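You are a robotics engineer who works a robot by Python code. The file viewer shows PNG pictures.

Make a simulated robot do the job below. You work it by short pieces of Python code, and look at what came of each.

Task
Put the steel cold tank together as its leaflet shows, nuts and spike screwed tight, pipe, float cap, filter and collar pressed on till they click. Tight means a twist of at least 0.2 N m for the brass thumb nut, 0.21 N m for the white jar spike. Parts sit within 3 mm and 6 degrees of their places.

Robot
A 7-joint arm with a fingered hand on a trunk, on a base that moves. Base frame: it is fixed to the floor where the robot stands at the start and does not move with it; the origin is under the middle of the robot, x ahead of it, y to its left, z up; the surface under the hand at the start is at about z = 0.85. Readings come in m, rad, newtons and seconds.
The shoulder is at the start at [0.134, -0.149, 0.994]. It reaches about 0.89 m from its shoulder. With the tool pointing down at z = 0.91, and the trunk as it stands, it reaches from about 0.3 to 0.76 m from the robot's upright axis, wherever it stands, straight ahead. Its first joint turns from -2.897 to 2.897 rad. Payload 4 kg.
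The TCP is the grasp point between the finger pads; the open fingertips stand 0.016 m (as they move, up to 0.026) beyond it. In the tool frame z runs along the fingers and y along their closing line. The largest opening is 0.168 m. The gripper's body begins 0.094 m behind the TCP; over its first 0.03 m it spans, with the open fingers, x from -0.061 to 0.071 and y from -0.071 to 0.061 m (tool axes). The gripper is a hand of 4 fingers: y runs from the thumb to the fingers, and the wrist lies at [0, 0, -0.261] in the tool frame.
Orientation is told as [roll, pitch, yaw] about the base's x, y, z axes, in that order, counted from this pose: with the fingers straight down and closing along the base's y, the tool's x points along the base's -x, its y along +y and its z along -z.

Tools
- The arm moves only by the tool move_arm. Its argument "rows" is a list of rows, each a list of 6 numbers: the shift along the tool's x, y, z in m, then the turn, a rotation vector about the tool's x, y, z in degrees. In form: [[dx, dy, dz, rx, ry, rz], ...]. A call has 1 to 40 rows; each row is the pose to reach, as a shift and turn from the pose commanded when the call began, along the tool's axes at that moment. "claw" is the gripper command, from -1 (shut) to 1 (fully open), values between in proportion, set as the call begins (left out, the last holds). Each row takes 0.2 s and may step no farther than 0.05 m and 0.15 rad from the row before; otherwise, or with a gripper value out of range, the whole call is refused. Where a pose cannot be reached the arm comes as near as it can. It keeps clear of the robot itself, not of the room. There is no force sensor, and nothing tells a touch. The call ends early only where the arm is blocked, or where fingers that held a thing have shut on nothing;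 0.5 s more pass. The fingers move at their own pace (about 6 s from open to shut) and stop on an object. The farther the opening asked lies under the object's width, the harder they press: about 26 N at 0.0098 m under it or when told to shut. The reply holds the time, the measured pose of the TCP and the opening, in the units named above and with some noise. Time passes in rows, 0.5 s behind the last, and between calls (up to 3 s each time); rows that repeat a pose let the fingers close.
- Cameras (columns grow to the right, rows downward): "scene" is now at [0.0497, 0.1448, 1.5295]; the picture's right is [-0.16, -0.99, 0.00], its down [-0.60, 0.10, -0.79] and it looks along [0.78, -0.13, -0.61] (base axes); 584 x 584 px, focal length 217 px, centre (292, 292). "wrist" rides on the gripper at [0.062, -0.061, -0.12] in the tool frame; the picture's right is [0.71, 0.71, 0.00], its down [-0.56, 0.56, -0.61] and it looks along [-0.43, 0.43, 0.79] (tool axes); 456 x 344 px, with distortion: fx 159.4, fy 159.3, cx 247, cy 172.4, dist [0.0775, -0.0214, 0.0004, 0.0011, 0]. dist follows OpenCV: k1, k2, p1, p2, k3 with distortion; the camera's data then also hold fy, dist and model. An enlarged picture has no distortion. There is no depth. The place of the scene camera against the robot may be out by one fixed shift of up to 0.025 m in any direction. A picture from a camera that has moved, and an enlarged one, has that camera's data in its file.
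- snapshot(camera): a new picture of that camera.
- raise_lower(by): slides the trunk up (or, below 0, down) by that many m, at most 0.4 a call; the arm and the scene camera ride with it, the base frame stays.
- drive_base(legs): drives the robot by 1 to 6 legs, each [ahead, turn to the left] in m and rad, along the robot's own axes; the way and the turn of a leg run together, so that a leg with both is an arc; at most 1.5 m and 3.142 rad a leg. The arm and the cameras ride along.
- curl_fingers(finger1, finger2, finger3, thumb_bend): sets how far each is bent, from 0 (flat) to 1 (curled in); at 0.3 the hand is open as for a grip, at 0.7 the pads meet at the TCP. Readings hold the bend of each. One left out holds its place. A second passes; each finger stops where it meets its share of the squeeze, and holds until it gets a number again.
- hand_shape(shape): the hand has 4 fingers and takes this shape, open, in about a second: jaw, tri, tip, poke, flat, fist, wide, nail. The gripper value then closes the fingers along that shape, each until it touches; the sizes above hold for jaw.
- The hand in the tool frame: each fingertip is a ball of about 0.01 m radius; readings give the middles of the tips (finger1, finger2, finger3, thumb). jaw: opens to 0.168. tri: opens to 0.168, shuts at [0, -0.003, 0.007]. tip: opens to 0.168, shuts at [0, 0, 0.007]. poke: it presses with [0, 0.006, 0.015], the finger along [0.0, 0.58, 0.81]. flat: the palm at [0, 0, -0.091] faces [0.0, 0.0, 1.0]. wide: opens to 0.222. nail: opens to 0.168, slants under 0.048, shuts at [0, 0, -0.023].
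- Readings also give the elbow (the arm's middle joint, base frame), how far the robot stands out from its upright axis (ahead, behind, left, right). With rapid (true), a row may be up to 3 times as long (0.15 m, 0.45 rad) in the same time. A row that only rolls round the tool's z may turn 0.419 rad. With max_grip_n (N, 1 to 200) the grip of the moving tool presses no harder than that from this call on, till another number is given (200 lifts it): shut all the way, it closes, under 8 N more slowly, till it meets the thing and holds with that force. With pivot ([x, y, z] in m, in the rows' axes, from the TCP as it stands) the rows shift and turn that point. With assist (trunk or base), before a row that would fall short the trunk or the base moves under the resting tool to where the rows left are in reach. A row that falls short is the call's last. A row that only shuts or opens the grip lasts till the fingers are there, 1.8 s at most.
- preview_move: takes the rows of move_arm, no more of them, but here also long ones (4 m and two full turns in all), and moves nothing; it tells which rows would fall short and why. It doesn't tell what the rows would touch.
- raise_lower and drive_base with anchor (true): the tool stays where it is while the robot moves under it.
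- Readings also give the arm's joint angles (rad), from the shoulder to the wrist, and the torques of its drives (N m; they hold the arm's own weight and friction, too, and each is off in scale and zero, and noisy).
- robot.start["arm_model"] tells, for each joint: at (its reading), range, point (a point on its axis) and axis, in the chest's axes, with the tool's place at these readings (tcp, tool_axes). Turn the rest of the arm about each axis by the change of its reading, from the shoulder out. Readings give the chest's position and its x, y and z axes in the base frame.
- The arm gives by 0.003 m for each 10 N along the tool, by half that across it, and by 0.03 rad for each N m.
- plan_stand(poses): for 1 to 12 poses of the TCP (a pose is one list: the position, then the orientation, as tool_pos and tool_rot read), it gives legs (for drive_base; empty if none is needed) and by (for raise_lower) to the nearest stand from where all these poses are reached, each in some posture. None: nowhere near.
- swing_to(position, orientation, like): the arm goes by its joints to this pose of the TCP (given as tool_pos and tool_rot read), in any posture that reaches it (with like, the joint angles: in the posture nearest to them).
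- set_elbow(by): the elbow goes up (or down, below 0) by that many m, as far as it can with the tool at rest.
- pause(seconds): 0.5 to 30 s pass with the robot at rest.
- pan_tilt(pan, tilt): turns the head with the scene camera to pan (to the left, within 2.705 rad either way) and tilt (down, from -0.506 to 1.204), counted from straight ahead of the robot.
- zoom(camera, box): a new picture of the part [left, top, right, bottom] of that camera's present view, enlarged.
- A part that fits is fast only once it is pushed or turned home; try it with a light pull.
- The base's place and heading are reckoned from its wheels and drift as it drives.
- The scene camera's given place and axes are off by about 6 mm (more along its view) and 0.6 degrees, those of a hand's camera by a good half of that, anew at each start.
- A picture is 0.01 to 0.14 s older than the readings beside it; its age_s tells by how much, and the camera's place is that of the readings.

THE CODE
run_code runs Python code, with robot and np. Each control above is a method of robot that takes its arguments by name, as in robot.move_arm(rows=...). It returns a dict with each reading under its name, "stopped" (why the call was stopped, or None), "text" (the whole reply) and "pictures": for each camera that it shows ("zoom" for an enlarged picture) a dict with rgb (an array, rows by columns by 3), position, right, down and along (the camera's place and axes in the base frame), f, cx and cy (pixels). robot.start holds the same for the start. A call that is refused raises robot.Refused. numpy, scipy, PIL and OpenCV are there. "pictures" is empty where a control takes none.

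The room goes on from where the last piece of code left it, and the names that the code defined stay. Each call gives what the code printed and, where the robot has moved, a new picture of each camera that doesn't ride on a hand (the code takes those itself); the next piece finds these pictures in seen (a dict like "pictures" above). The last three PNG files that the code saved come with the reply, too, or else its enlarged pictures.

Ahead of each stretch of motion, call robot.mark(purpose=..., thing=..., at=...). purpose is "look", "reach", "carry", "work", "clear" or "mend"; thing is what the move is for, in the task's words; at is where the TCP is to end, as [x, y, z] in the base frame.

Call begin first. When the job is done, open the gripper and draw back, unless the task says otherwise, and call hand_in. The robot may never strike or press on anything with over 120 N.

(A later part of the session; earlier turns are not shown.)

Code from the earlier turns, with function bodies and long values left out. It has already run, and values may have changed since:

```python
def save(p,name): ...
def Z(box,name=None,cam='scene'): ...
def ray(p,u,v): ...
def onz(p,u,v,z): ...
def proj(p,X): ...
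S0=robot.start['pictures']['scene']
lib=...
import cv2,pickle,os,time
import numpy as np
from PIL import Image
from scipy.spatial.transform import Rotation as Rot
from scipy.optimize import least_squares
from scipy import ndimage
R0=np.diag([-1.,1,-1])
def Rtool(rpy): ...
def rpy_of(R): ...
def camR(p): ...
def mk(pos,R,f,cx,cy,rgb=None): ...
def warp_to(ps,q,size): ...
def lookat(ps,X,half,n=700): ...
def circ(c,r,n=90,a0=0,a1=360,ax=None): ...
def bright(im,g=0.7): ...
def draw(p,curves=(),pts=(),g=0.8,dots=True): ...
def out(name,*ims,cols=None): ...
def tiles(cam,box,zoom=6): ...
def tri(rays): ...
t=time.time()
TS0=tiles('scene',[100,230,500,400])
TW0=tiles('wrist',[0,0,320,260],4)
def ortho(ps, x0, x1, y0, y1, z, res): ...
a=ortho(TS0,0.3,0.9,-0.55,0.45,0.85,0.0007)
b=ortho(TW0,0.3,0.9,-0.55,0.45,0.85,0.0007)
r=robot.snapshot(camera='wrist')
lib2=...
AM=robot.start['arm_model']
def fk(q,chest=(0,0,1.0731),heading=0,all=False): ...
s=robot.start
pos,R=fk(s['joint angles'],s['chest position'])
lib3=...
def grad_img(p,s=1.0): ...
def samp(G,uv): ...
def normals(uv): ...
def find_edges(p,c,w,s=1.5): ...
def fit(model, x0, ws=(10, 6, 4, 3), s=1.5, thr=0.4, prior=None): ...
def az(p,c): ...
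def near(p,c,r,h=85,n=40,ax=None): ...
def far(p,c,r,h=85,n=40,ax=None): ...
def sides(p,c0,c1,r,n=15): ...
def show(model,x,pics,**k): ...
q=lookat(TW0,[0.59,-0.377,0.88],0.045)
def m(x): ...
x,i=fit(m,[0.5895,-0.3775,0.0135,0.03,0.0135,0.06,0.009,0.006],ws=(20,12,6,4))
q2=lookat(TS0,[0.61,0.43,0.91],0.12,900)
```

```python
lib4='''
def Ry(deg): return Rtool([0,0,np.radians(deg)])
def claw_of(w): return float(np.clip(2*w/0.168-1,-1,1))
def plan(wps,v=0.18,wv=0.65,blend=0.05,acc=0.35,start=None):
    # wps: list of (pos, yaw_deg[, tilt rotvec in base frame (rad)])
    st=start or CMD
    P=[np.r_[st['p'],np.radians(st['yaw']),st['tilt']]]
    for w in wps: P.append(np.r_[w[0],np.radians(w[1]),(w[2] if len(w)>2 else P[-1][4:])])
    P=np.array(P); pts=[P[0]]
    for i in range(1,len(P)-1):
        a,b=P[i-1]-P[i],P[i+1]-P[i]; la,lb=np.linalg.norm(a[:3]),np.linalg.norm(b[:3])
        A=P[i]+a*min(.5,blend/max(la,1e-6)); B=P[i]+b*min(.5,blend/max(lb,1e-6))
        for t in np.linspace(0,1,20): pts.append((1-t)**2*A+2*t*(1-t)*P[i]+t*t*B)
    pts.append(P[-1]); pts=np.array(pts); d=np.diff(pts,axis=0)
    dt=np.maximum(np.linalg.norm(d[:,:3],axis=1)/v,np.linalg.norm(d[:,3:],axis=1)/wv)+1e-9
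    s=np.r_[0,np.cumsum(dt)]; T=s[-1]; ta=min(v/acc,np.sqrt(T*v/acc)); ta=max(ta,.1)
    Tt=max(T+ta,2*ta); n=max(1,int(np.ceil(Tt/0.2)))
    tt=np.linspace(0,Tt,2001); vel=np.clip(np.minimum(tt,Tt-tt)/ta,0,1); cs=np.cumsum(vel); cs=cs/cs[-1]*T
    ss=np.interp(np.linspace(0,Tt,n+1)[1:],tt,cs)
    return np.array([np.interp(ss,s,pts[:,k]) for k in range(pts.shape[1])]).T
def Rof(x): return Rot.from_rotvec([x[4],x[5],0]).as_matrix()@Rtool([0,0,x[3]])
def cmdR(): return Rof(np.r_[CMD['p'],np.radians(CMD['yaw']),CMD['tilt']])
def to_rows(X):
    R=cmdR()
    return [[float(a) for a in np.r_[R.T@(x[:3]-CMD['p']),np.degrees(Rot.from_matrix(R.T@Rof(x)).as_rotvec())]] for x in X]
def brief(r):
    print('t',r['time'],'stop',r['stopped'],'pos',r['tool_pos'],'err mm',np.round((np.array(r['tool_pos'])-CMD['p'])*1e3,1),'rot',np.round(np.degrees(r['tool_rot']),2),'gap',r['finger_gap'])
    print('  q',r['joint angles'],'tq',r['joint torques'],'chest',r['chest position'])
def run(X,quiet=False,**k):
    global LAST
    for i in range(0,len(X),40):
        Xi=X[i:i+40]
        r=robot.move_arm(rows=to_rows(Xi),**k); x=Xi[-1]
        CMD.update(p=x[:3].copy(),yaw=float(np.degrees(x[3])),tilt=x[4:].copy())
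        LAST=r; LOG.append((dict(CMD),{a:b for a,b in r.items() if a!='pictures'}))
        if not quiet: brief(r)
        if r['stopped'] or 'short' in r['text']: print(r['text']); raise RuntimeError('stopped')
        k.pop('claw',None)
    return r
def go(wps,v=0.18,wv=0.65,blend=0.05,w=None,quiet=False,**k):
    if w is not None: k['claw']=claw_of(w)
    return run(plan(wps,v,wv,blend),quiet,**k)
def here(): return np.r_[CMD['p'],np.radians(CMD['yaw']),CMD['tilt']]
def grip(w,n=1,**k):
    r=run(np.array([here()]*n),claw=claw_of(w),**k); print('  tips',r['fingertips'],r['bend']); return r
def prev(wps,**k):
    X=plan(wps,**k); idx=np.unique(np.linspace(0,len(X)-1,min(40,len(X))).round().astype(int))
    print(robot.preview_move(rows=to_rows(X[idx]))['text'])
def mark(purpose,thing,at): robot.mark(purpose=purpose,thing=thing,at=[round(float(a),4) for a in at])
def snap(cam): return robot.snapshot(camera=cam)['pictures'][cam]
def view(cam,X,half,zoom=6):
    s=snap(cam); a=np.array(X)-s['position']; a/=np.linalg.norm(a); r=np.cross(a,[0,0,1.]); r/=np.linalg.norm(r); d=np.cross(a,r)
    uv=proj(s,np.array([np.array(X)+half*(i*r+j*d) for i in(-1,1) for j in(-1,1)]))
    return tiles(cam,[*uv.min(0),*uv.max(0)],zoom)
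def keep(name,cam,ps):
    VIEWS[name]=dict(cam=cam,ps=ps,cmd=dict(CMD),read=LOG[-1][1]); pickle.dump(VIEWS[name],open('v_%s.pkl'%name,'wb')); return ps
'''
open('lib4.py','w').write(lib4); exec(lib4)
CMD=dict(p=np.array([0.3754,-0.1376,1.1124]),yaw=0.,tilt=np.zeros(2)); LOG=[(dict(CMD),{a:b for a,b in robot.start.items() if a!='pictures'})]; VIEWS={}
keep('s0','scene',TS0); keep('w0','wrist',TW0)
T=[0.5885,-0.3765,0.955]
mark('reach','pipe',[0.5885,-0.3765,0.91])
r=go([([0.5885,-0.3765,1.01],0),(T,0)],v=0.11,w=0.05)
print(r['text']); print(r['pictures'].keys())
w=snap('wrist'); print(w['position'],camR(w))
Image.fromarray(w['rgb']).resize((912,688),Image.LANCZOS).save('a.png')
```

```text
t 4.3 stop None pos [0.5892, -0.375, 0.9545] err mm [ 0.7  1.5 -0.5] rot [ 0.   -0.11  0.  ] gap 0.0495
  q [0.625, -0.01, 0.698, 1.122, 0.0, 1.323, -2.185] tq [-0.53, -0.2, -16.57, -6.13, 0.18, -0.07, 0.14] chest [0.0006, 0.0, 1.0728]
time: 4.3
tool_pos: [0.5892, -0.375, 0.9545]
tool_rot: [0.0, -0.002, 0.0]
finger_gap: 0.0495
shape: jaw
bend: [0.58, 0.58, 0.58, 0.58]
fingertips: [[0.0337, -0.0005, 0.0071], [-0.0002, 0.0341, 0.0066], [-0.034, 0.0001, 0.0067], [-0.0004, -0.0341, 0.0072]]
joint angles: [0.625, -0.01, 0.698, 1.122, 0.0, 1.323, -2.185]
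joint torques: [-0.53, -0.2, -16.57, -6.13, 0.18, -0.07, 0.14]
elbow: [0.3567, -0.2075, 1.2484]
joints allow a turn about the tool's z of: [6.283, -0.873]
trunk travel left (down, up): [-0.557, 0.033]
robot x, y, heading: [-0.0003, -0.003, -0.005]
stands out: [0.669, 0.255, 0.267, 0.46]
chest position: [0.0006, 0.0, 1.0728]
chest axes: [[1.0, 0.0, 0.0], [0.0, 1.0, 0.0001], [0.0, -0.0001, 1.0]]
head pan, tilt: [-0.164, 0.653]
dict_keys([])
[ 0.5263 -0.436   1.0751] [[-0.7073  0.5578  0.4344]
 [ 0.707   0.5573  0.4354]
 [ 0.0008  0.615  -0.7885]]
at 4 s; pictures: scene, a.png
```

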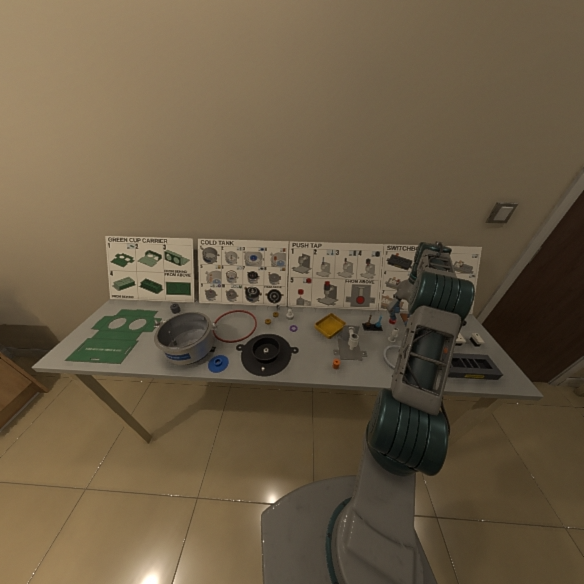

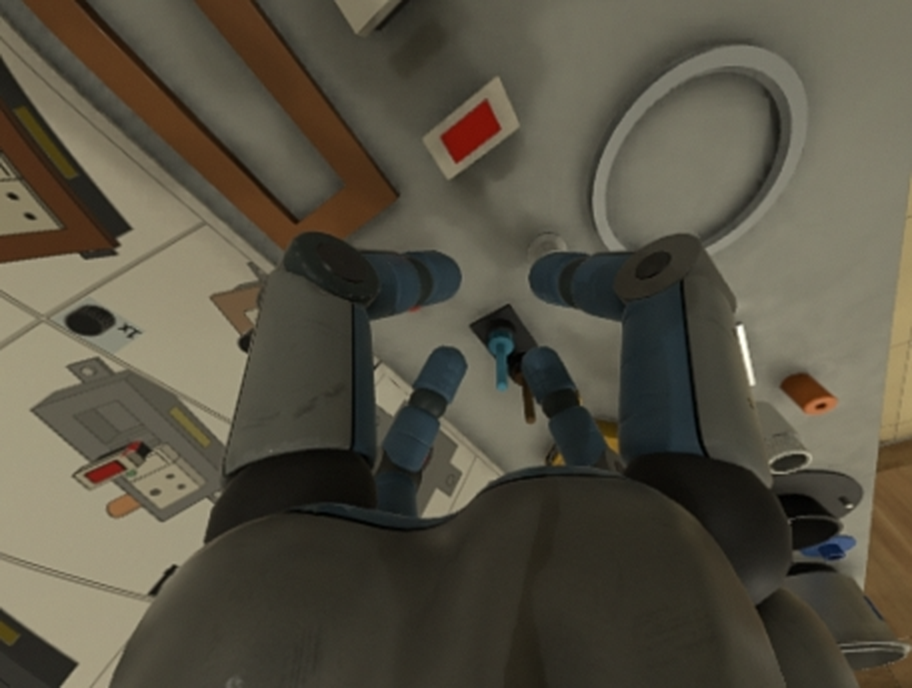

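```python
TW1=keep('w1','wrist',tiles('wrist',[150,0,456,260],4))
TS1=keep('s1','scene',tiles('scene',[325,290,420,385]))
a=ortho(TW1,0.4,0.72,-0.52,-0.2,0.85,0.0005); b=ortho(TW0,0.4,0.72,-0.52,-0.2,0.85,0.0005)
out('a.png',bright(a),bright(b))
q=lookat(TW1,[0.59,-0.377,0.88],0.06); q2=lookat(TS1,[0.58,-0.377,0.88],0.1)
out('b.png',bright(q['rgb']),bright(q2['rgb']))
```

```text
at 4 s; pictures: a.png, b.png
```

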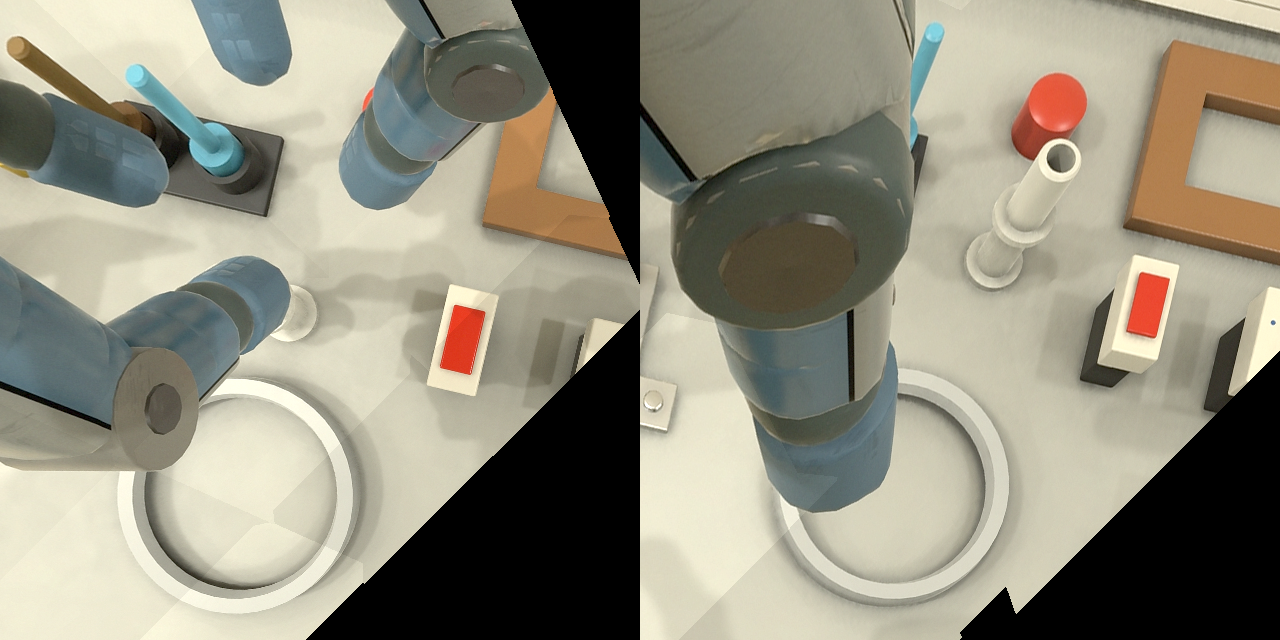

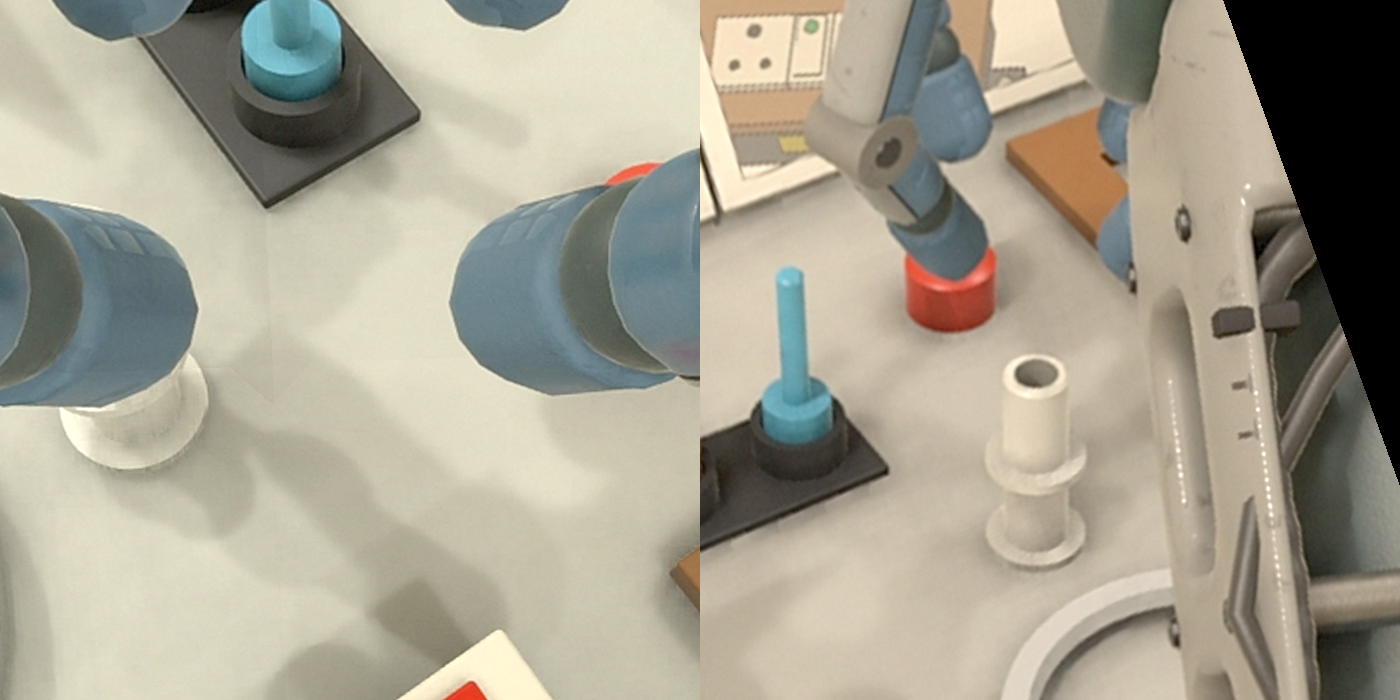

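```python
a=ortho(TS1,0.4,0.72,-0.52,-0.2,0.85,0.0005); b=ortho(TS0,0.4,0.72,-0.52,-0.2,0.85,0.0005)
out('a.png',bright(a),bright(b))
print(TS1[0]['position'],camR(TS1[0]),TS0[0]['position'],camR(TS0[0]))
s=snap('scene')
d=np.abs(s['rgb'].astype(int)-S0['rgb']).max(2)[230:410,20:560]
out('b.png',cv2.resize(np.repeat(np.clip(d*4,0,255).astype(np.uint8)[...,None],3,2),None,fx=2.5,fy=2.5))
```

```text
[0.0498 0.1447 1.5293] [[-0.1635 -0.5994  0.7836]
 [-0.9865  0.0994 -0.1298]
 [-0.0001 -0.7943 -0.6076]] [0.0497 0.1448 1.5295] [[-0.1635 -0.5994  0.7836]
 [-0.9865  0.0994 -0.1299]
 [-0.     -0.7943 -0.6075]]
at 4 s; pictures: a.png, b.png
```

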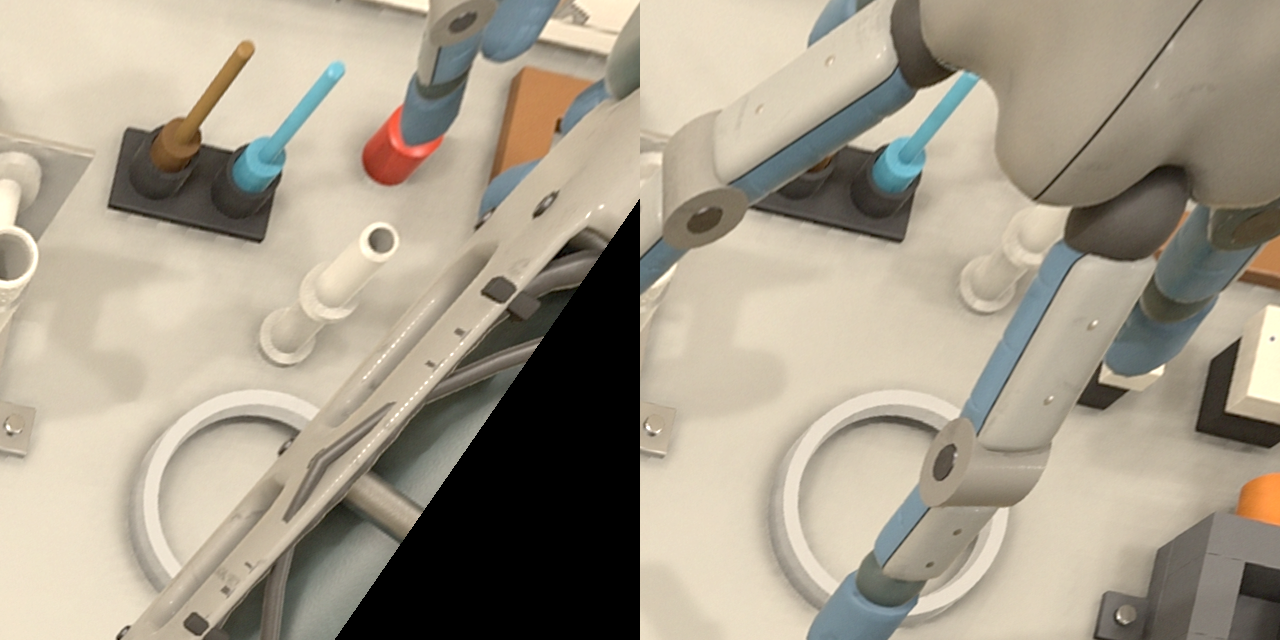

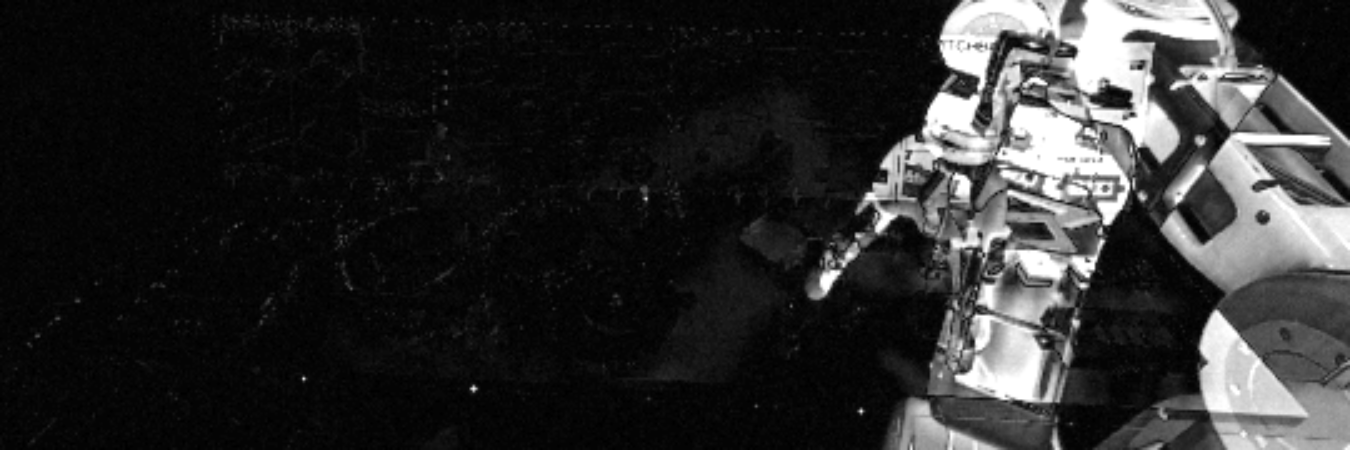

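```python
lib5='''
def corr(p,c):
    R=camR(p); q=dict(p); q.pop('_G',None); q.pop('_s',None)
    R2=R@Rot.from_rotvec(c[3:]).as_matrix(); q['position']=p['position']+R@c[:3]
    q['right'],q['down'],q['along']=R2.T; return q
def calkey(name): return VIEWS[name].get('cal',VIEWS[name]['cam'])
def V(name): return [corr(p,CAL[calkey(name)]) for p in VIEWS[name]['ps']]
def search(q,curves,rng,s=2.):
    Gx,Gy=grad_img(q,s); k=np.arange(-rng,rng+1,2.); O=np.stack(np.meshgrid(k,k),-1).reshape(-1,2); sc=0
    for c in curves:
        uv=proj(q,c); n=normals(uv); P=uv[None]+O[:,None]
        gx,gy=samp(Gx,P),samp(Gy,P)
        g=np.linalg.norm(gx*n[None,:,0:1]+gy*n[None,:,1:2],axis=-1); gt=np.linalg.norm(gx*n[None,:,1:2]-gy*n[None,:,0:1],axis=-1)
        sc=sc+np.sqrt(np.maximum(g-2*gt,0)).sum(1)
    return O[sc.argmax()]
def meas(vn,X,rs,rng=0.006,half=None,n=300,ws=(6,4,3),ps=None):
    X=np.array(X,float); half=half or max(rs)*1.3+rng; q=lookat(ps or V(vn),X,half,n)
    o=search(q,[circ(X,r,40) for r in rs],int(rng/half*n/2))
    X1=onz(q,n/2+o[0],n/2+o[1],X[2])
    m=lambda x:[(q,circ([x[0],x[1],X[2]],r,48)) for r in x[2:]]
    x,i=fit(m,[X1[0],X1[1],*rs],ws=ws)
    return x,i,show(m,x,[q])[0],q
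def label(im,t): cv2.putText(im,t,(3,14),0,.45,(255,0,0),1,cv2.LINE_AA); return im
def observe(vn,names,rng=0.006,n=240):
    ims=[]
    for k in names:
        X,rs=LM[k]; x,i,im,q=meas(vn,X,rs,rng,n=n)
        d=np.r_[x[:2],X[2]]-q['position']; D=np.linalg.norm(d)
        OBS[(vn,k)]=(camR(V(vn)[0]).T@d/D,x[2:]/D); ims.append(label(im,'%s %s %.2f'%(vn,k,i['inl'])))
    return ims
'''
open('lib5.py','w').write(lib5); exec(lib5)
CAL=dict(wrist=np.zeros(6),scene=np.r_[camR(TS0[0]).T@[0.013,0,0],0,0,0]); OBS={}
def px(u,v,ps,z): 
    P=np.array([0.9-0.0007*v,0.45-0.0007*u,0.85]); o=ps[0]['position']; return o+(P-o)*(z-o[2])/(P[2]-o[2])
def tri2(a,b):
    A=px(*a,TS0,0.85)+[0.013,0,0]; oa=TS0[0]['position']+[0.013,0,0]; B=px(*b,TW0,0.85); ob=TW0[0]['position']
    return tri([(oa,(A-oa)/np.linalg.norm(A-oa)),(ob,(B-ob)/np.linalg.norm(B-ob))])
LM={}
for k,a,b,rs in [('float',(774,588),(748,576),[.012,.004]),('nut1',(446,232),(428,205),[.0135,.003]),('nut2',(500,177),(484,149),[.0135,.003]),('washer',(594,318),(590,296),[.0165,.0085]),('earR',(574,479),(570,458),[.015,.004]),('earL',(278,410),(269,387),[.015,.004]),('lidstub',(419,455),(392,434),[.0075,.0045]),('cup',(419,437),(373,420),[.052,.048]),('scr1',(793,527),(790,509),[.0045]),('scr2',(938,561),(937,543),[.0045])]:
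    X,e=tri2(a,b); LM[k]=(X,rs); print(k,X,np.round(e,4))
LM['collar']=(np.array([0.4745,-0.325,0.861]),[.057,.048])
ims=observe('s0',[k for k in LM if k!='collar'])+observe('w0',LM)+observe('w1',['collar','float'])+observe('s1',['collar'])
out('a.png',*ims,cols=6)
```

```text
float [ 0.4839 -0.0824  0.8771] [0. 0.]
nut1 [0.7393 0.1378 0.8631] [0.0014 0.0014]
nut2 [0.7778 0.1005 0.8624] [0.0014 0.0014]
washer [0.6883 0.0346 0.8534] [0.0008 0.0008]
earR [0.5763 0.0486 0.8531] [0.0008 0.0008]
earL [0.6234 0.2547 0.8551] [0.0012 0.0012]
lidstub [0.5809 0.1564 0.869 ] [0.001 0.001]
cup [0.5812 0.1561 0.8824] [0. 0.]
scr1 [ 0.5417 -0.1038  0.8534] [0. 0.]
scr2 [ 0.5192 -0.2058  0.8515] [0.0001 0.0001]
at 4 s; pictures: a.png
```

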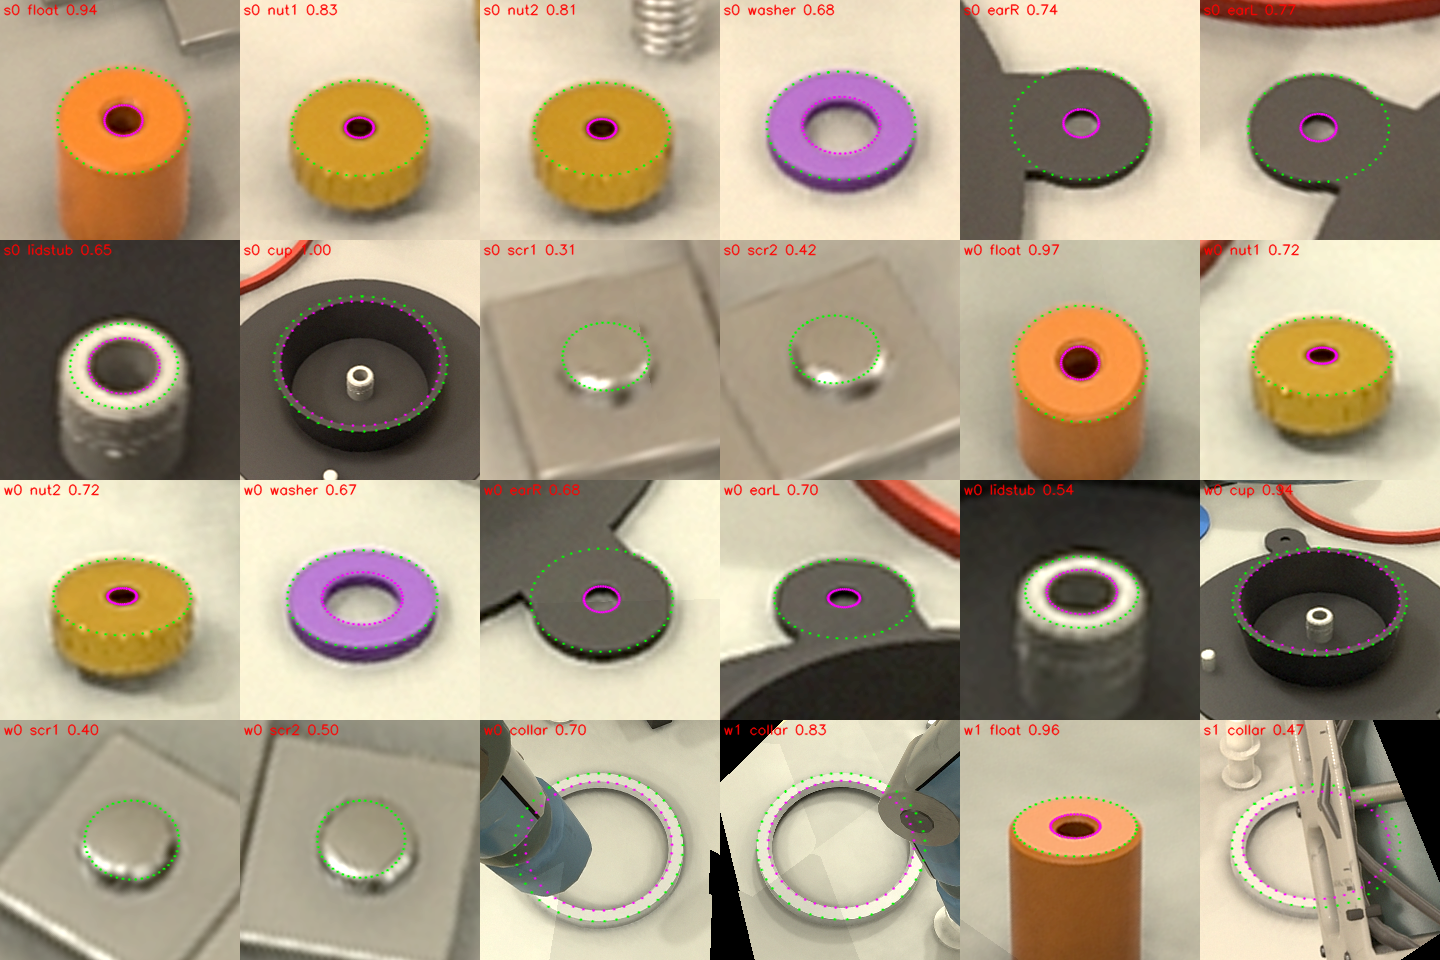

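```python
print(tri2((1102,130),(1087,92)))
# leaflet plane
A=np.array([0.8325,0.0405,0.85]); e=np.array([-0.218,-0.976,0]); e/=np.linalg.norm(e); nb=np.array([-e[1],e[0],0])
Xr=tri2((1102,130),(1087,92))[0]; print(nb,(Xr-A)@nb,Xr[2]-.85)
lib6='''
def render(ps,P):
    o=np.zeros(P.shape[:2]+(3,),np.uint8); best=np.zeros(P.shape[:2])
    for p in ps:
        d=(P-p['position'])@camR(p); zz=np.maximum(d[...,2],1e-6)
        u=p['cx']+p['f']*d[...,0]/zz; v=p['cy']+p['f']*d[...,1]/zz
        h,w=p['rgb'].shape[:2]; m=np.minimum(np.minimum(u,w-u),np.minimum(v,h-v)); s=m>best
        if not s.any(): continue
        im=cv2.remap(p['rgb'],(u-.5).astype(np.float32),(v-.5).astype(np.float32),cv2.INTER_CUBIC,borderMode=cv2.BORDER_REPLICATE)
        o[s]=im[s]; best[s]=m[s]
    return o
def grid(O,e1,e2,W,H,res):
    u,v=np.meshgrid(np.arange(W),np.arange(H)); return O+res*(u[...,None]*e1+v[...,None]*e2)
'''
open('lib6.py','w').write(lib6); exec(lib6)
tl=np.radians(15); up=nb*np.sin(tl)+np.array([0,0,np.cos(tl)])
G=grid(A-0.45*e+0.3*up,e,-up,1600,380,0.0008)
out('a.png',*[bright(render(V(n),G)) for n in('s0','w0','w1')],cols=1)
```

```text
(array([ 0.7871, -0.3   ,  0.8834]), [0.0017677454249634952, 0.0017677454249634])
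[ 0.976 -0.218  0.   ] 0.029923130875264926 0.03344071424470174
at 4 s; pictures: a.png
```

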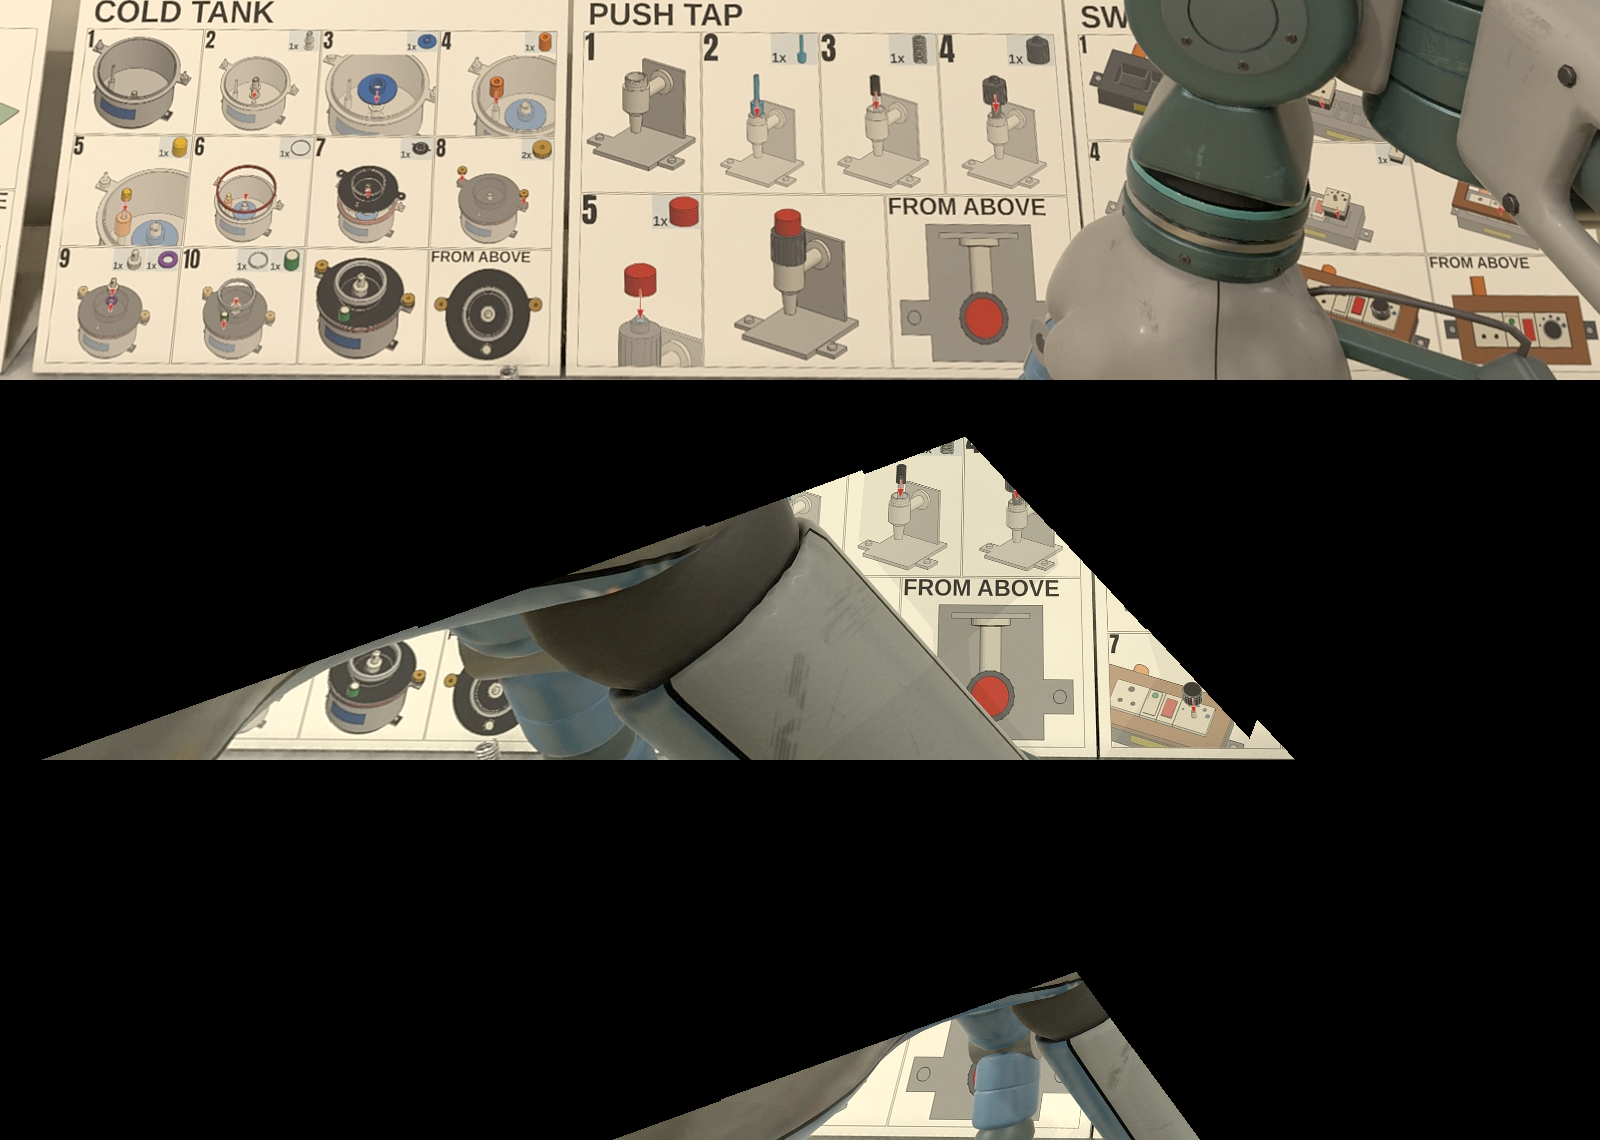

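```python
TW1=keep('w1','wrist',tiles('wrist',[0,0,456,344],3.5))
TS1=keep('s1','scene',tiles('scene',[100,230,500,400]))
lib7='''
def match_plane(ref,others,G,tag,rng=25,hw=14,ncc=0.85,maxn=250):
    g=lambda im:cv2.GaussianBlur(cv2.cvtColor(im,cv2.COLOR_RGB2GRAY),(0,0),1.0).astype(np.float32)
    A=g(render(V(ref),G)); mask=cv2.erode((A>1).astype(np.uint8),np.ones((2*hw+5,2*hw+5),np.uint8))
    C=cv2.goodFeaturesToTrack(A,maxn,0.03,22,mask=mask,blockSize=9)[:,0].astype(int); H,W=A.shape
    e1=G[0,1]-G[0,0]; e2=G[1,0]-G[0,0]
    def ob(vn,X):
        p=V(vn)[0]; d=X-p['position']; return (camR(p).T@d/np.linalg.norm(d),np.zeros(0))
    for vn in others:
        B=cv2.copyMakeBorder(g(render(V(vn),G)),rng,rng,rng,rng,0); c=0
        for i,(u,v) in enumerate(C):
            if min(u,v,W-1-u,H-1-v)<hw: continue
            S=cv2.matchTemplate(B[v-hw:v+hw+1+2*rng,u-hw:u+hw+1+2*rng],A[v-hw:v+hw+1,u-hw:u+hw+1],cv2.TM_CCOEFF_NORMED)
            j,k=np.unravel_index(S.argmax(),S.shape)
            if S[j,k]<ncc or S[j,k]>0.99999 or min(j,k)<1 or max(j,k)>=2*rng: continue
            gx,gy=(S[j,k+1]-S[j,k-1])/2,(S[j+1,k]-S[j-1,k])/2
            hxy=(S[j+1,k+1]+S[j-1,k-1]-S[j+1,k-1]-S[j-1,k+1])/4
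            Hs=np.array([[S[j,k+1]+S[j,k-1]-2*S[j,k],hxy],[hxy,S[j+1,k]+S[j-1,k]-2*S[j,k]]])
            if np.linalg.eigvalsh(Hs).max()>-0.02: continue
            d=-np.linalg.solve(Hs,[gx,gy]); name='%s%d'%(tag,i)
            LM.setdefault(name,(G[v,u].copy(),[])); OBS[(ref,name)]=ob(ref,G[v,u])
            OBS[(vn,name)]=ob(vn,G[v,u]+(k-rng+d[0])*e1+(j-rng+d[1])*e2); c+=1
        print(ref,vn,c)
def ba(views=None,sig=0.0005,vs=(0.0002,0.0003),verbose=True,fixed=()):
    O={k:v for k,v in OBS.items() if views is None or k[0] in views}
    cnt={}
    for (vn,k) in O: cnt.setdefault(k,[]).append(VIEWS[vn]['ps'][0]['position'])
    names=[k for k,c in cnt.items() if np.ptp(np.array(c),axis=0).max()>0.02]
    O={k:v for k,v in O.items() if k[1] in names}
    vns=sorted({k[0] for k in O}); cks=sorted({calkey(v) for v in vns}); sts=sorted({VIEWS[v].get('stand',0) for v in vns})[:-1]
    vi=np.array([vns.index(k[0]) for k in O]); li=np.array([names.index(k[1]) for k in O]); D=np.array([v[0] for v in O.values()])
    E1=np.cross(D,[0,1.,0]); E1/=np.linalg.norm(E1,axis=1)[:,None]; E2=np.cross(D,E1)
    P0=np.array([VIEWS[v]['ps'][0]['position'] for v in vns]); RR=np.array([camR(VIEWS[v]['ps'][0]) for v in vns]); ci=np.array([cks.index(calkey(v)) for v in vns])
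    si=np.array([sts.index(VIEWS[v].get('stand',0)) if VIEWS[v].get('stand',0) in sts else len(sts) for v in vns])
    nc,nv,ns=len(cks),len(vns),len(sts); ng=6*(nc+nv+ns)
    g=np.concatenate([CAL[k] for k in cks]+[np.zeros(6*nv)]+[CAL.get(('stand',s),np.zeros(6)) for s in sts]); X=np.array([LM[k][0] for k in names])
    ps=np.concatenate([([.003]*3+[.005]*3) if k=='wrist' else ([.015]*3+[.01]*3) for k in cks]+[[vs[0]]*3+[vs[1]]*3]*nv+[[.03,.03,.0005,.001,.001,.05]]*ns); pm=np.zeros(ng)
    for i,k in enumerate(cks):
        if k in fixed: ps[6*i:6*i+6]=1e-6; pm[6*i:6*i+6]=CAL[k]
        elif k in PRIOR: pm[6*i:6*i+6],ps[6*i:6*i+6]=PRIOR[k]
    def res(g,X):
        c=g[:6*nc].reshape(-1,6)[ci]+g[6*nc:6*(nc+nv)].reshape(-1,6); s=np.vstack([g[6*(nc+nv):].reshape(-1,6),np.zeros(6)])[si]
        R=RR@Rot.from_rotvec(c[:,3:]).as_matrix(); P=P0+np.einsum('nij,nj->ni',RR,c[:,:3])
        Rs=Rot.from_rotvec(s[:,3:]).as_matrix(); R=Rs@R; P=np.einsum('nij,nj->ni',Rs,P)+s[:,:3]
        d=np.einsum('nji,nj->ni',R[vi],X[li]-P[vi]); L=np.linalg.norm(d,axis=1); d/=L[:,None]
        return np.c_[(d*E1).sum(1),(d*E2).sum(1)]/np.hypot(sig,0.00012/L)[:,None]
    for it in range(25):
        r=res(g,X); w=1/(1+(r**2).sum(1)/max(4,400/2**it))
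        Jg=np.stack([(res(g+1e-6*np.eye(ng)[i],X)-r)/1e-6 for i in range(ng)],-1); Jx=np.stack([(res(g,X+1e-6*np.eye(3)[i])-r)/1e-6 for i in range(3)],-1)
        Jw=(Jg*w[:,None,None]).reshape(-1,ng)
        Hg=Jw.T@Jg.reshape(-1,ng)+np.diag(ps**-2); bg=Jw.T@r.ravel()+(g-pm)/ps**2
        Hx=np.tile(np.eye(3)*100.,(len(X),1,1)); np.add.at(Hx,li,np.einsum('n,nki,nkj->nij',w,Jx,Jx))
        bx=np.zeros((len(X),3)); np.add.at(bx,li,np.einsum('n,nki,nk->ni',w,Jx,r))
        Hc=np.zeros((len(X),3,ng)); np.add.at(Hc,li,np.einsum('n,nki,nkj->nij',w,Jx,Jg))
        Hi=np.linalg.inv(Hx); T=Hi@Hc
        S=Hg-Hc.reshape(-1,ng).T@T.reshape(-1,ng); dg=-np.linalg.solve(S,bg-T.reshape(-1,ng).T@bx.ravel())
        g=g+dg; X=X-np.einsum('nij,nj->ni',Hi,bx+Hc@dg)
        if it>10 and abs(dg).max()<2e-6: break
    sd=np.sqrt(np.diag(np.linalg.inv(S))); r=np.linalg.norm(res(g,X),axis=1)
    for i,k in enumerate(cks): CAL[k]=g[6*i:6*i+6].copy(); print(k,np.round(CAL[k]*1e3,2),'+-',np.round(sd[6*i:6*i+6]*1e3,2))
    for i,s in enumerate(sts): CAL[('stand',s)]=g[6*(nc+nv+i):6*(nc+nv+i)+6].copy(); print('stand',s,np.round(CAL[('stand',s)]*1e3,2))
    for i,v in enumerate(vns):
        if verbose: print(v,(vi==i).sum(),'med',np.round(np.median(r[vi==i]),2),np.round(g[6*(nc+i):6*(nc+i)+6]*1e3,2))
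    keys=list(O)
    for i,k in enumerate(names):
        LM[k]=(X[i],LM[k][1])
        if len(LM[k][1]) and verbose:
            rr=[O[keys[j]][1]*np.linalg.norm(X[i]-V(keys[j][0])[0]['position']) for j in np.where(li==i)[0]]
            print(k,X[i],'r',np.round(np.median(rr,axis=0)*1e3,2),{keys[j][0]:round(float(r[j]),1) for j in np.where(li==i)[0]})
'''
open('lib7.py','w').write(lib7); exec(lib7); PRIOR={}
tl=np.radians(45); up=nb*np.sin(tl)+np.array([0,0,np.cos(tl)])
GL=grid(A-0.85*e+0.32*up,e,-up,2150,400,0.0008)
out('a.png',*[bright(render(V(n),GL)) for n in('s1','w0','w1')],cols=1)
match_plane('s1',['s0','w0','w1'],GL,'L',maxn=400)
ba()
```

```text
s1 s0 221
s1 w0 36
s1 w1 2
scene [-6.2  -4.37  7.86  6.33  7.15  0.44] +- [3.85 4.23 4.38 3.88 4.07 3.78]
wrist [ 0.14 -0.29 -0.29  0.02 -0.98 -3.32] +- [2.88 2.88 2.88 4.02 2.01 1.76]
s0 37 med 0.17 [ 0.   -0.01 -0.    0.   -0.01 -0.01]
s1 39 med 0.19 [-0.    0.01  0.01  0.    0.01  0.01]
w0 47 med 0.13 [-0.01  0.01 -0.02 -0.01 -0.01  0.02]
w1 4 med 0.11 [ 0.01 -0.01  0.02  0.01  0.   -0.03]
float [ 0.4824 -0.084   0.8796] r [11.87  3.43] {'s0': 0.3, 'w0': 0.3, 'w1': 0.3}
nut1 [0.7365 0.1352 0.8667] r [13.39  2.79] {'s0': 0.0, 'w0': 0.0}
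nut2 [0.7737 0.0976 0.867 ] r [13.33  2.82] {'s0': 0.1, 'w0': 0.1}
washer [0.6859 0.0324 0.857 ] r [17.    9.02] {'s0': 0.0, 'w0': 0.0}
earR [0.5752 0.0468 0.8553] r [14.98  3.77] {'s0': 0.2, 'w0': 0.1}
earL [0.6226 0.2526 0.8564] r [14.85  3.59] {'s0': 0.3, 'w0': 0.2}
lidstub [0.5794 0.1541 0.8721] r [7.21 4.61] {'s0': 0.2, 'w0': 0.1}
cup [0.5794 0.1543 0.8857] r [52.92 48.7 ] {'s0': 0.1, 'w0': 0.1}
scr1 [ 0.5407 -0.106   0.8563] r [4.45] {'s0': 0.1, 'w0': 0.1}
scr2 [ 0.5171 -0.2064  0.857 ] r [4.33] {'s0': 0.7, 'w0': 0.3}
collar [ 0.4744 -0.3241  0.8608] r [56.08 48.85] {'w0': 0.5, 'w1': 0.1, 's1': 0.9}
at 4 s; pictures: none, as the robot has not moved
```

```python
def planefit(tag='L'):
    P=np.array([v[0] for k,v in LM.items() if k[0]==tag and k[1:].isdigit() and sum((vn,k) in OBS for vn in VIEWS if VIEWS[vn]['cam']=='wrist')])
    for _ in range(4):
        c=P.mean(0); n=np.linalg.svd(P-c)[2][2]; d=(P-c)@n; P=P[abs(d)<max(2.5*d.std(),.001)]
    n*=np.sign(n[2]); print(c,n,d.std(),len(P)); return c,n
c,n=planefit()
e=np.cross([0,0,1.],n); e/=np.linalg.norm(e); up=np.cross(n,e); print(e,up)
A=A-((A-c)@n)*n
def drop(tag):
    for k in list(OBS):
        if k[1][0]==tag and k[1][1:].isdigit(): del OBS[k]
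    for k in list(LM):
        if k[0]==tag and k[1:].isdigit(): del LM[k]
drop('L')
GL=grid(A-0.85*e+0.34*up,e,-up,2150,430,0.0008)
out('a.png',*[cv2.resize(bright(render(V(n),GL)),None,fx=.6,fy=.6,interpolation=cv2.INTER_AREA) for n in('s1','w0','w1')],cols=1)
match_plane('s1',['w0','w1'],GL,'L',maxn=600)
match_plane('w1',['w0','s0'],GL,'M',maxn=400)
ba(sig=0.0003)
```

```text
[ 0.8135 -0.2546  0.9497] [-0.8482  0.1923  0.4934] 0.0009510558564472188 38
[-0.2211 -0.9752  0.    ] [ 0.4812 -0.1091  0.8698]
s1 w0 34
s1 w1 7
w1 w0 0
w1 s0 4
scene [-7.94 -2.66 10.19  7.48 10.13  0.77] +- [3.4  3.88 3.77 3.54 2.85 3.74]
wrist [ 0.13 -0.28 -0.42 -0.13  0.18 -3.07] +- [2.87 2.87 2.87 4.   1.72 1.69]
s0 14 med 0.18 [ 0.03 -0.02 -0.02  0.04  0.07 -0.03]
s1 42 med 0.09 [-0.03  0.02  0.02 -0.04 -0.06  0.03]
w0 45 med 0.07 [-0.01  0.01 -0.02  0.01  0.    0.04]
w1 13 med 0.12 [ 0.01 -0.01  0.01 -0.01  0.   -0.05]
float [ 0.482  -0.0837  0.8799] r [11.83  3.42] {'s0': 0.1, 'w0': 0.6, 'w1': 0.6}
nut1 [0.7339 0.134  0.8687] r [13.32  2.78] {'s0': 0.0, 'w0': 0.0}
nut2 [0.7708 0.0964 0.869 ] r [13.25  2.8 ] {'s0': 0.3, 'w0': 0.2}
washer [0.6838 0.0318 0.8587] r [16.91  8.97] {'s0': 0.0, 'w0': 0.0}
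earR [0.5739 0.0464 0.8567] r [14.91  3.75] {'s0': 0.3, 'w0': 0.2}
earL [0.6206 0.2508 0.8585] r [14.76  3.57] {'s0': 0.1, 'w0': 0.1}
lidstub [0.5779 0.1532 0.8737] r [7.18 4.58] {'s0': 0.1, 'w0': 0.1}
cup [0.5779 0.1533 0.8872] r [52.67 48.47] {'s0': 0.1, 'w0': 0.1}
scr1 [ 0.5399 -0.1059  0.8572] r [4.44] {'s0': 0.4, 'w0': 0.2}
scr2 [ 0.5165 -0.206   0.8575] r [4.32] {'s0': 0.7, 'w0': 0.4}
collar [ 0.4741 -0.3238  0.8607] r [56.08 48.86] {'w0': 1.0, 'w1': 0.3, 's1': 1.1}
at 4 s; pictures: a.png
```

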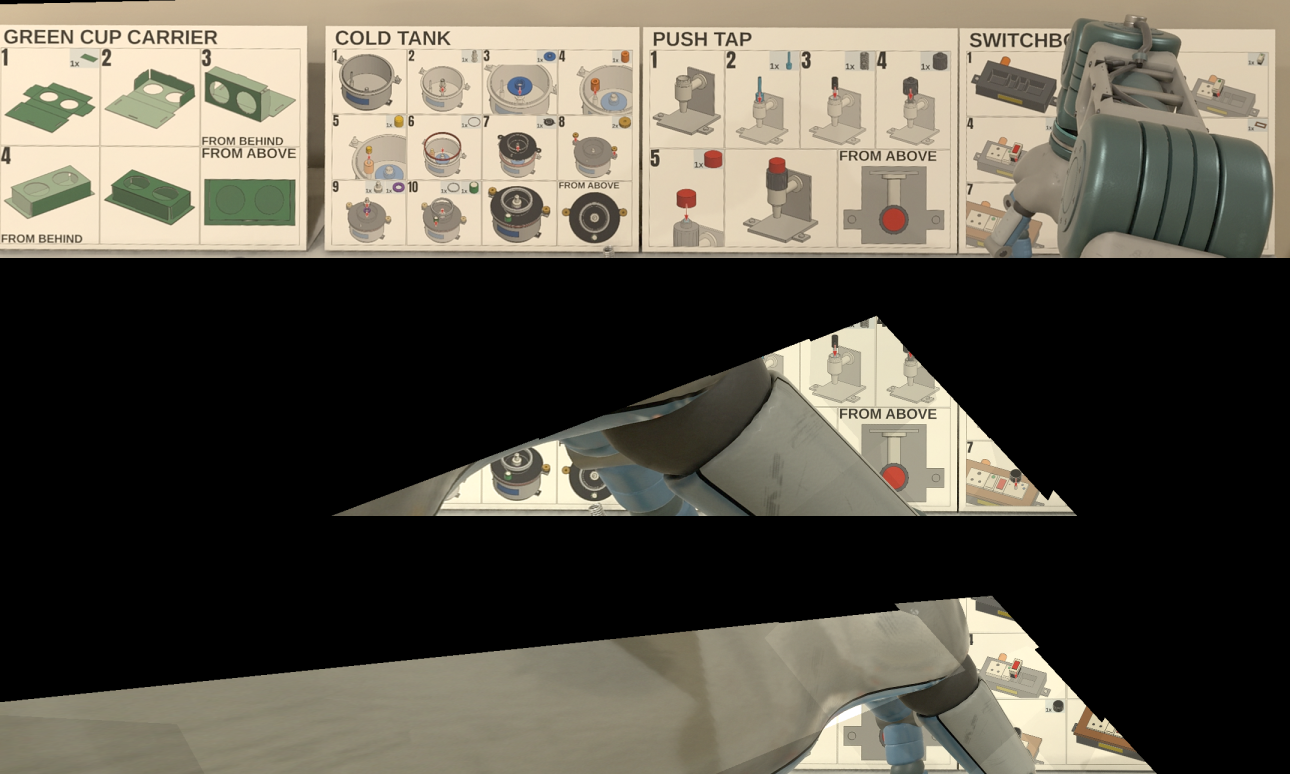

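```python
qw=lookat(V('w1'),[0.563,-0.35,0.86],0.03,500); qs=lookat(V('s1'),[0.563,-0.35,0.88],0.04,500)
def m(x):
    X,Y,z,r0,h1,h2=x
    return [(qw,circ([X,Y,z+.002],r0,40,160,330)),(qs,near(qs,[X,Y,z+.002],r0,130)),(qs,near(qs,[X,Y,z+h1],r0,130)),(qs,circ([X,Y,z+h2],.006,40))]+[(qs,s) for s in sides(qs,[X,Y,z+.037],[X,Y,z+.057],.009)]
x,i=fit(m,[0.5625,-0.347,0.85,0.014,0.032,0.06],ws=(20,12,6,4)); print(x,i)
out('a.png',*show(m,x,[qw,qs]))
# knuckle discs in the tool frame (thumb: plane x=const ; finger1: plane y=const)
ims=[]
for vn in('w0','w1'):
    c=VIEWS[vn]['cmd']['p']
    G=grid(c+R0@[0.013,0.0,-0.14],R0@[0,-1,0],R0@[0,0,1],400,540,0.0003); ims.append(bright(render(V(vn),G)))
    G=grid(c+R0@[0.0,-0.013,-0.14],R0@[1,0,0],R0@[0,0,1],400,540,0.0003); ims.append(bright(render(V(vn),G)))
out('b.png',*ims)
```

```text
[ 0.5625 -0.3459  0.8512  0.014   0.0288  0.0606] {'inl': 0.74, 'med': 0.54}
at 4 s; pictures: a.png, b.png
```

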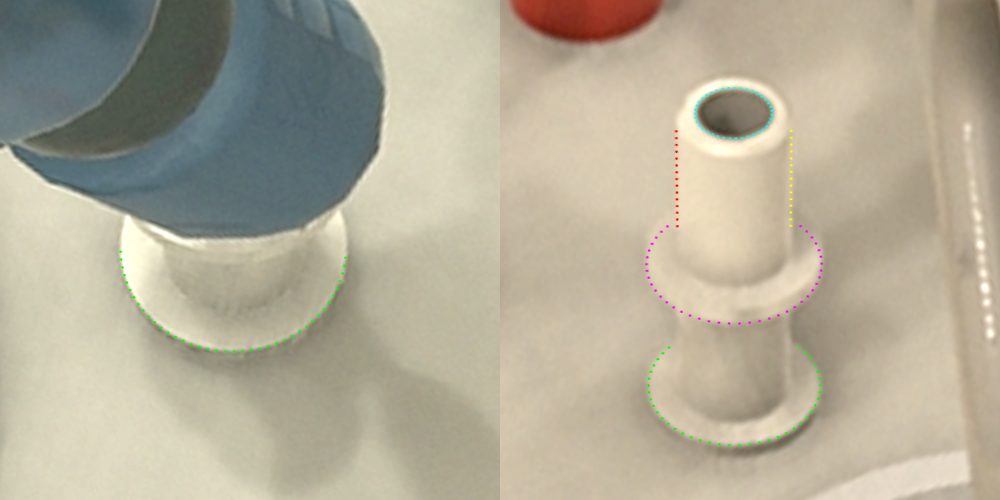

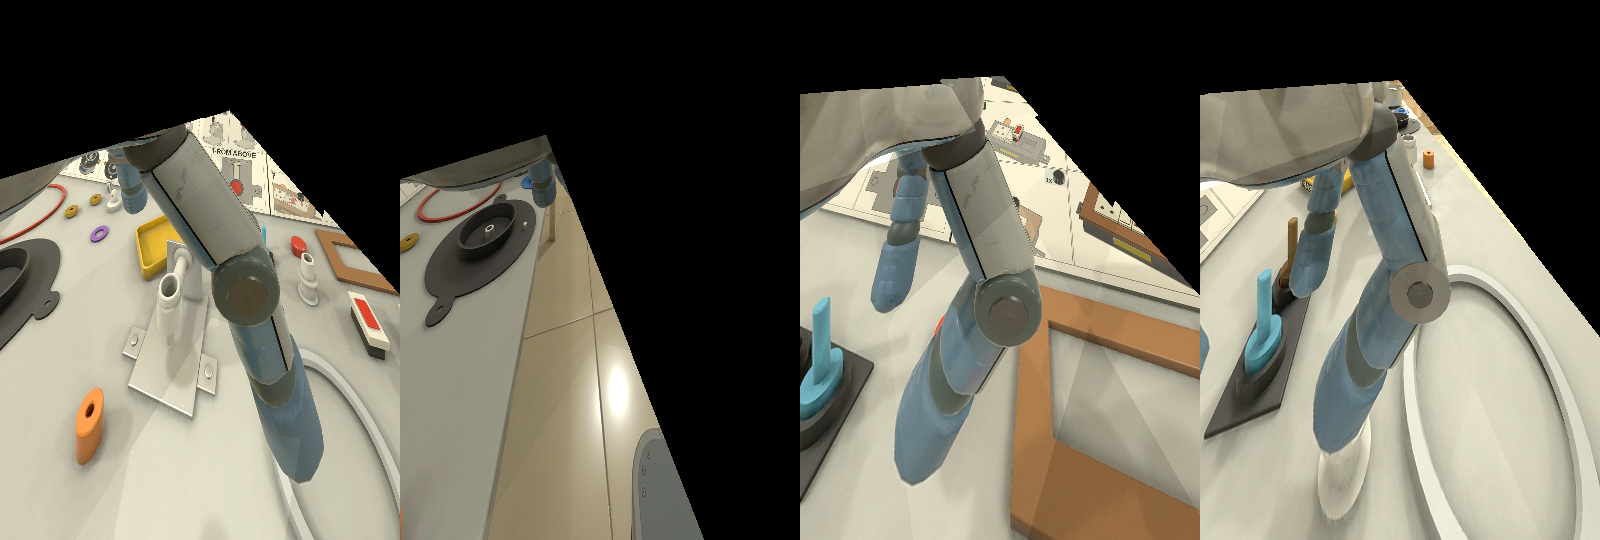

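```python
pos,R=fk(LAST['joint angles'],LAST['chest position']); print(pos,rpy_of(R),LAST['tool_pos'])
OFF=np.array([0.062,-0.061,-0.12])
a_=np.radians(38.0); s_=np.sqrt(.5)
ROFF=np.array([[s_,s_,0],[-s_*np.cos(a_),s_*np.cos(a_),-np.sin(a_)],[-s_*np.sin(a_),s_*np.sin(a_),np.cos(a_)]]).T
def toolpose(p=None):
    if isinstance(p,str): p=VIEWS[p]['ps'][0]
    p=p or snap('wrist'); R=camR(p)@ROFF.T; return p['position']-R@OFF,R
for vn in('w0','w1'):
    P,R=toolpose(vn); print(P,rpy_of(R))
def sph(p,c,r,n=40):
    d=p['position']-c; D=np.linalg.norm(d); return circ(c+d/D*r*r/D,r*np.sqrt(1-(r/D)**2),n,ax=d)
P,R=toolpose('w1'); q=lookat(V('w1'),P+R@[0,0,0.007],0.05,900)
tips=[P+R@[0.034*np.cos(a),0.034*np.sin(a),0.007] for a in np.arange(4)*np.pi/2]
q2=lookat(V('s1'),P+R@[0,0,0.007],0.05,600)
out('a.png',draw(q,[sph(q,t,.0095) for t in tips]),draw(q2,[sph(q2,t,.0095) for t in tips]))
P,R=toolpose('w0');tips=[P+R@[0.0931*np.cos(a),0.0931*np.sin(a),0.007] for a in np.arange(4)*np.pi/2]
ims=[]
for vn in('w0','s0'):
  for t in tips:
    q=lookat(V(vn),t,0.02,350); ims.append(draw(q,[sph(q,t,.0095)]))
out('b.png',*ims,cols=4)
```

```text
[ 0.589  -0.3753  0.9541] [ 0.0008  0.0011 -0.001 ] [0.5892, -0.375, 0.9545]
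[ 0.3754 -0.1366  1.1123] [0.0003 0.0006 0.    ]
[ 0.5882 -0.375   0.955 ] [-0.      0.0011  0.0002]
at 4 s; pictures: a.png, b.png
```

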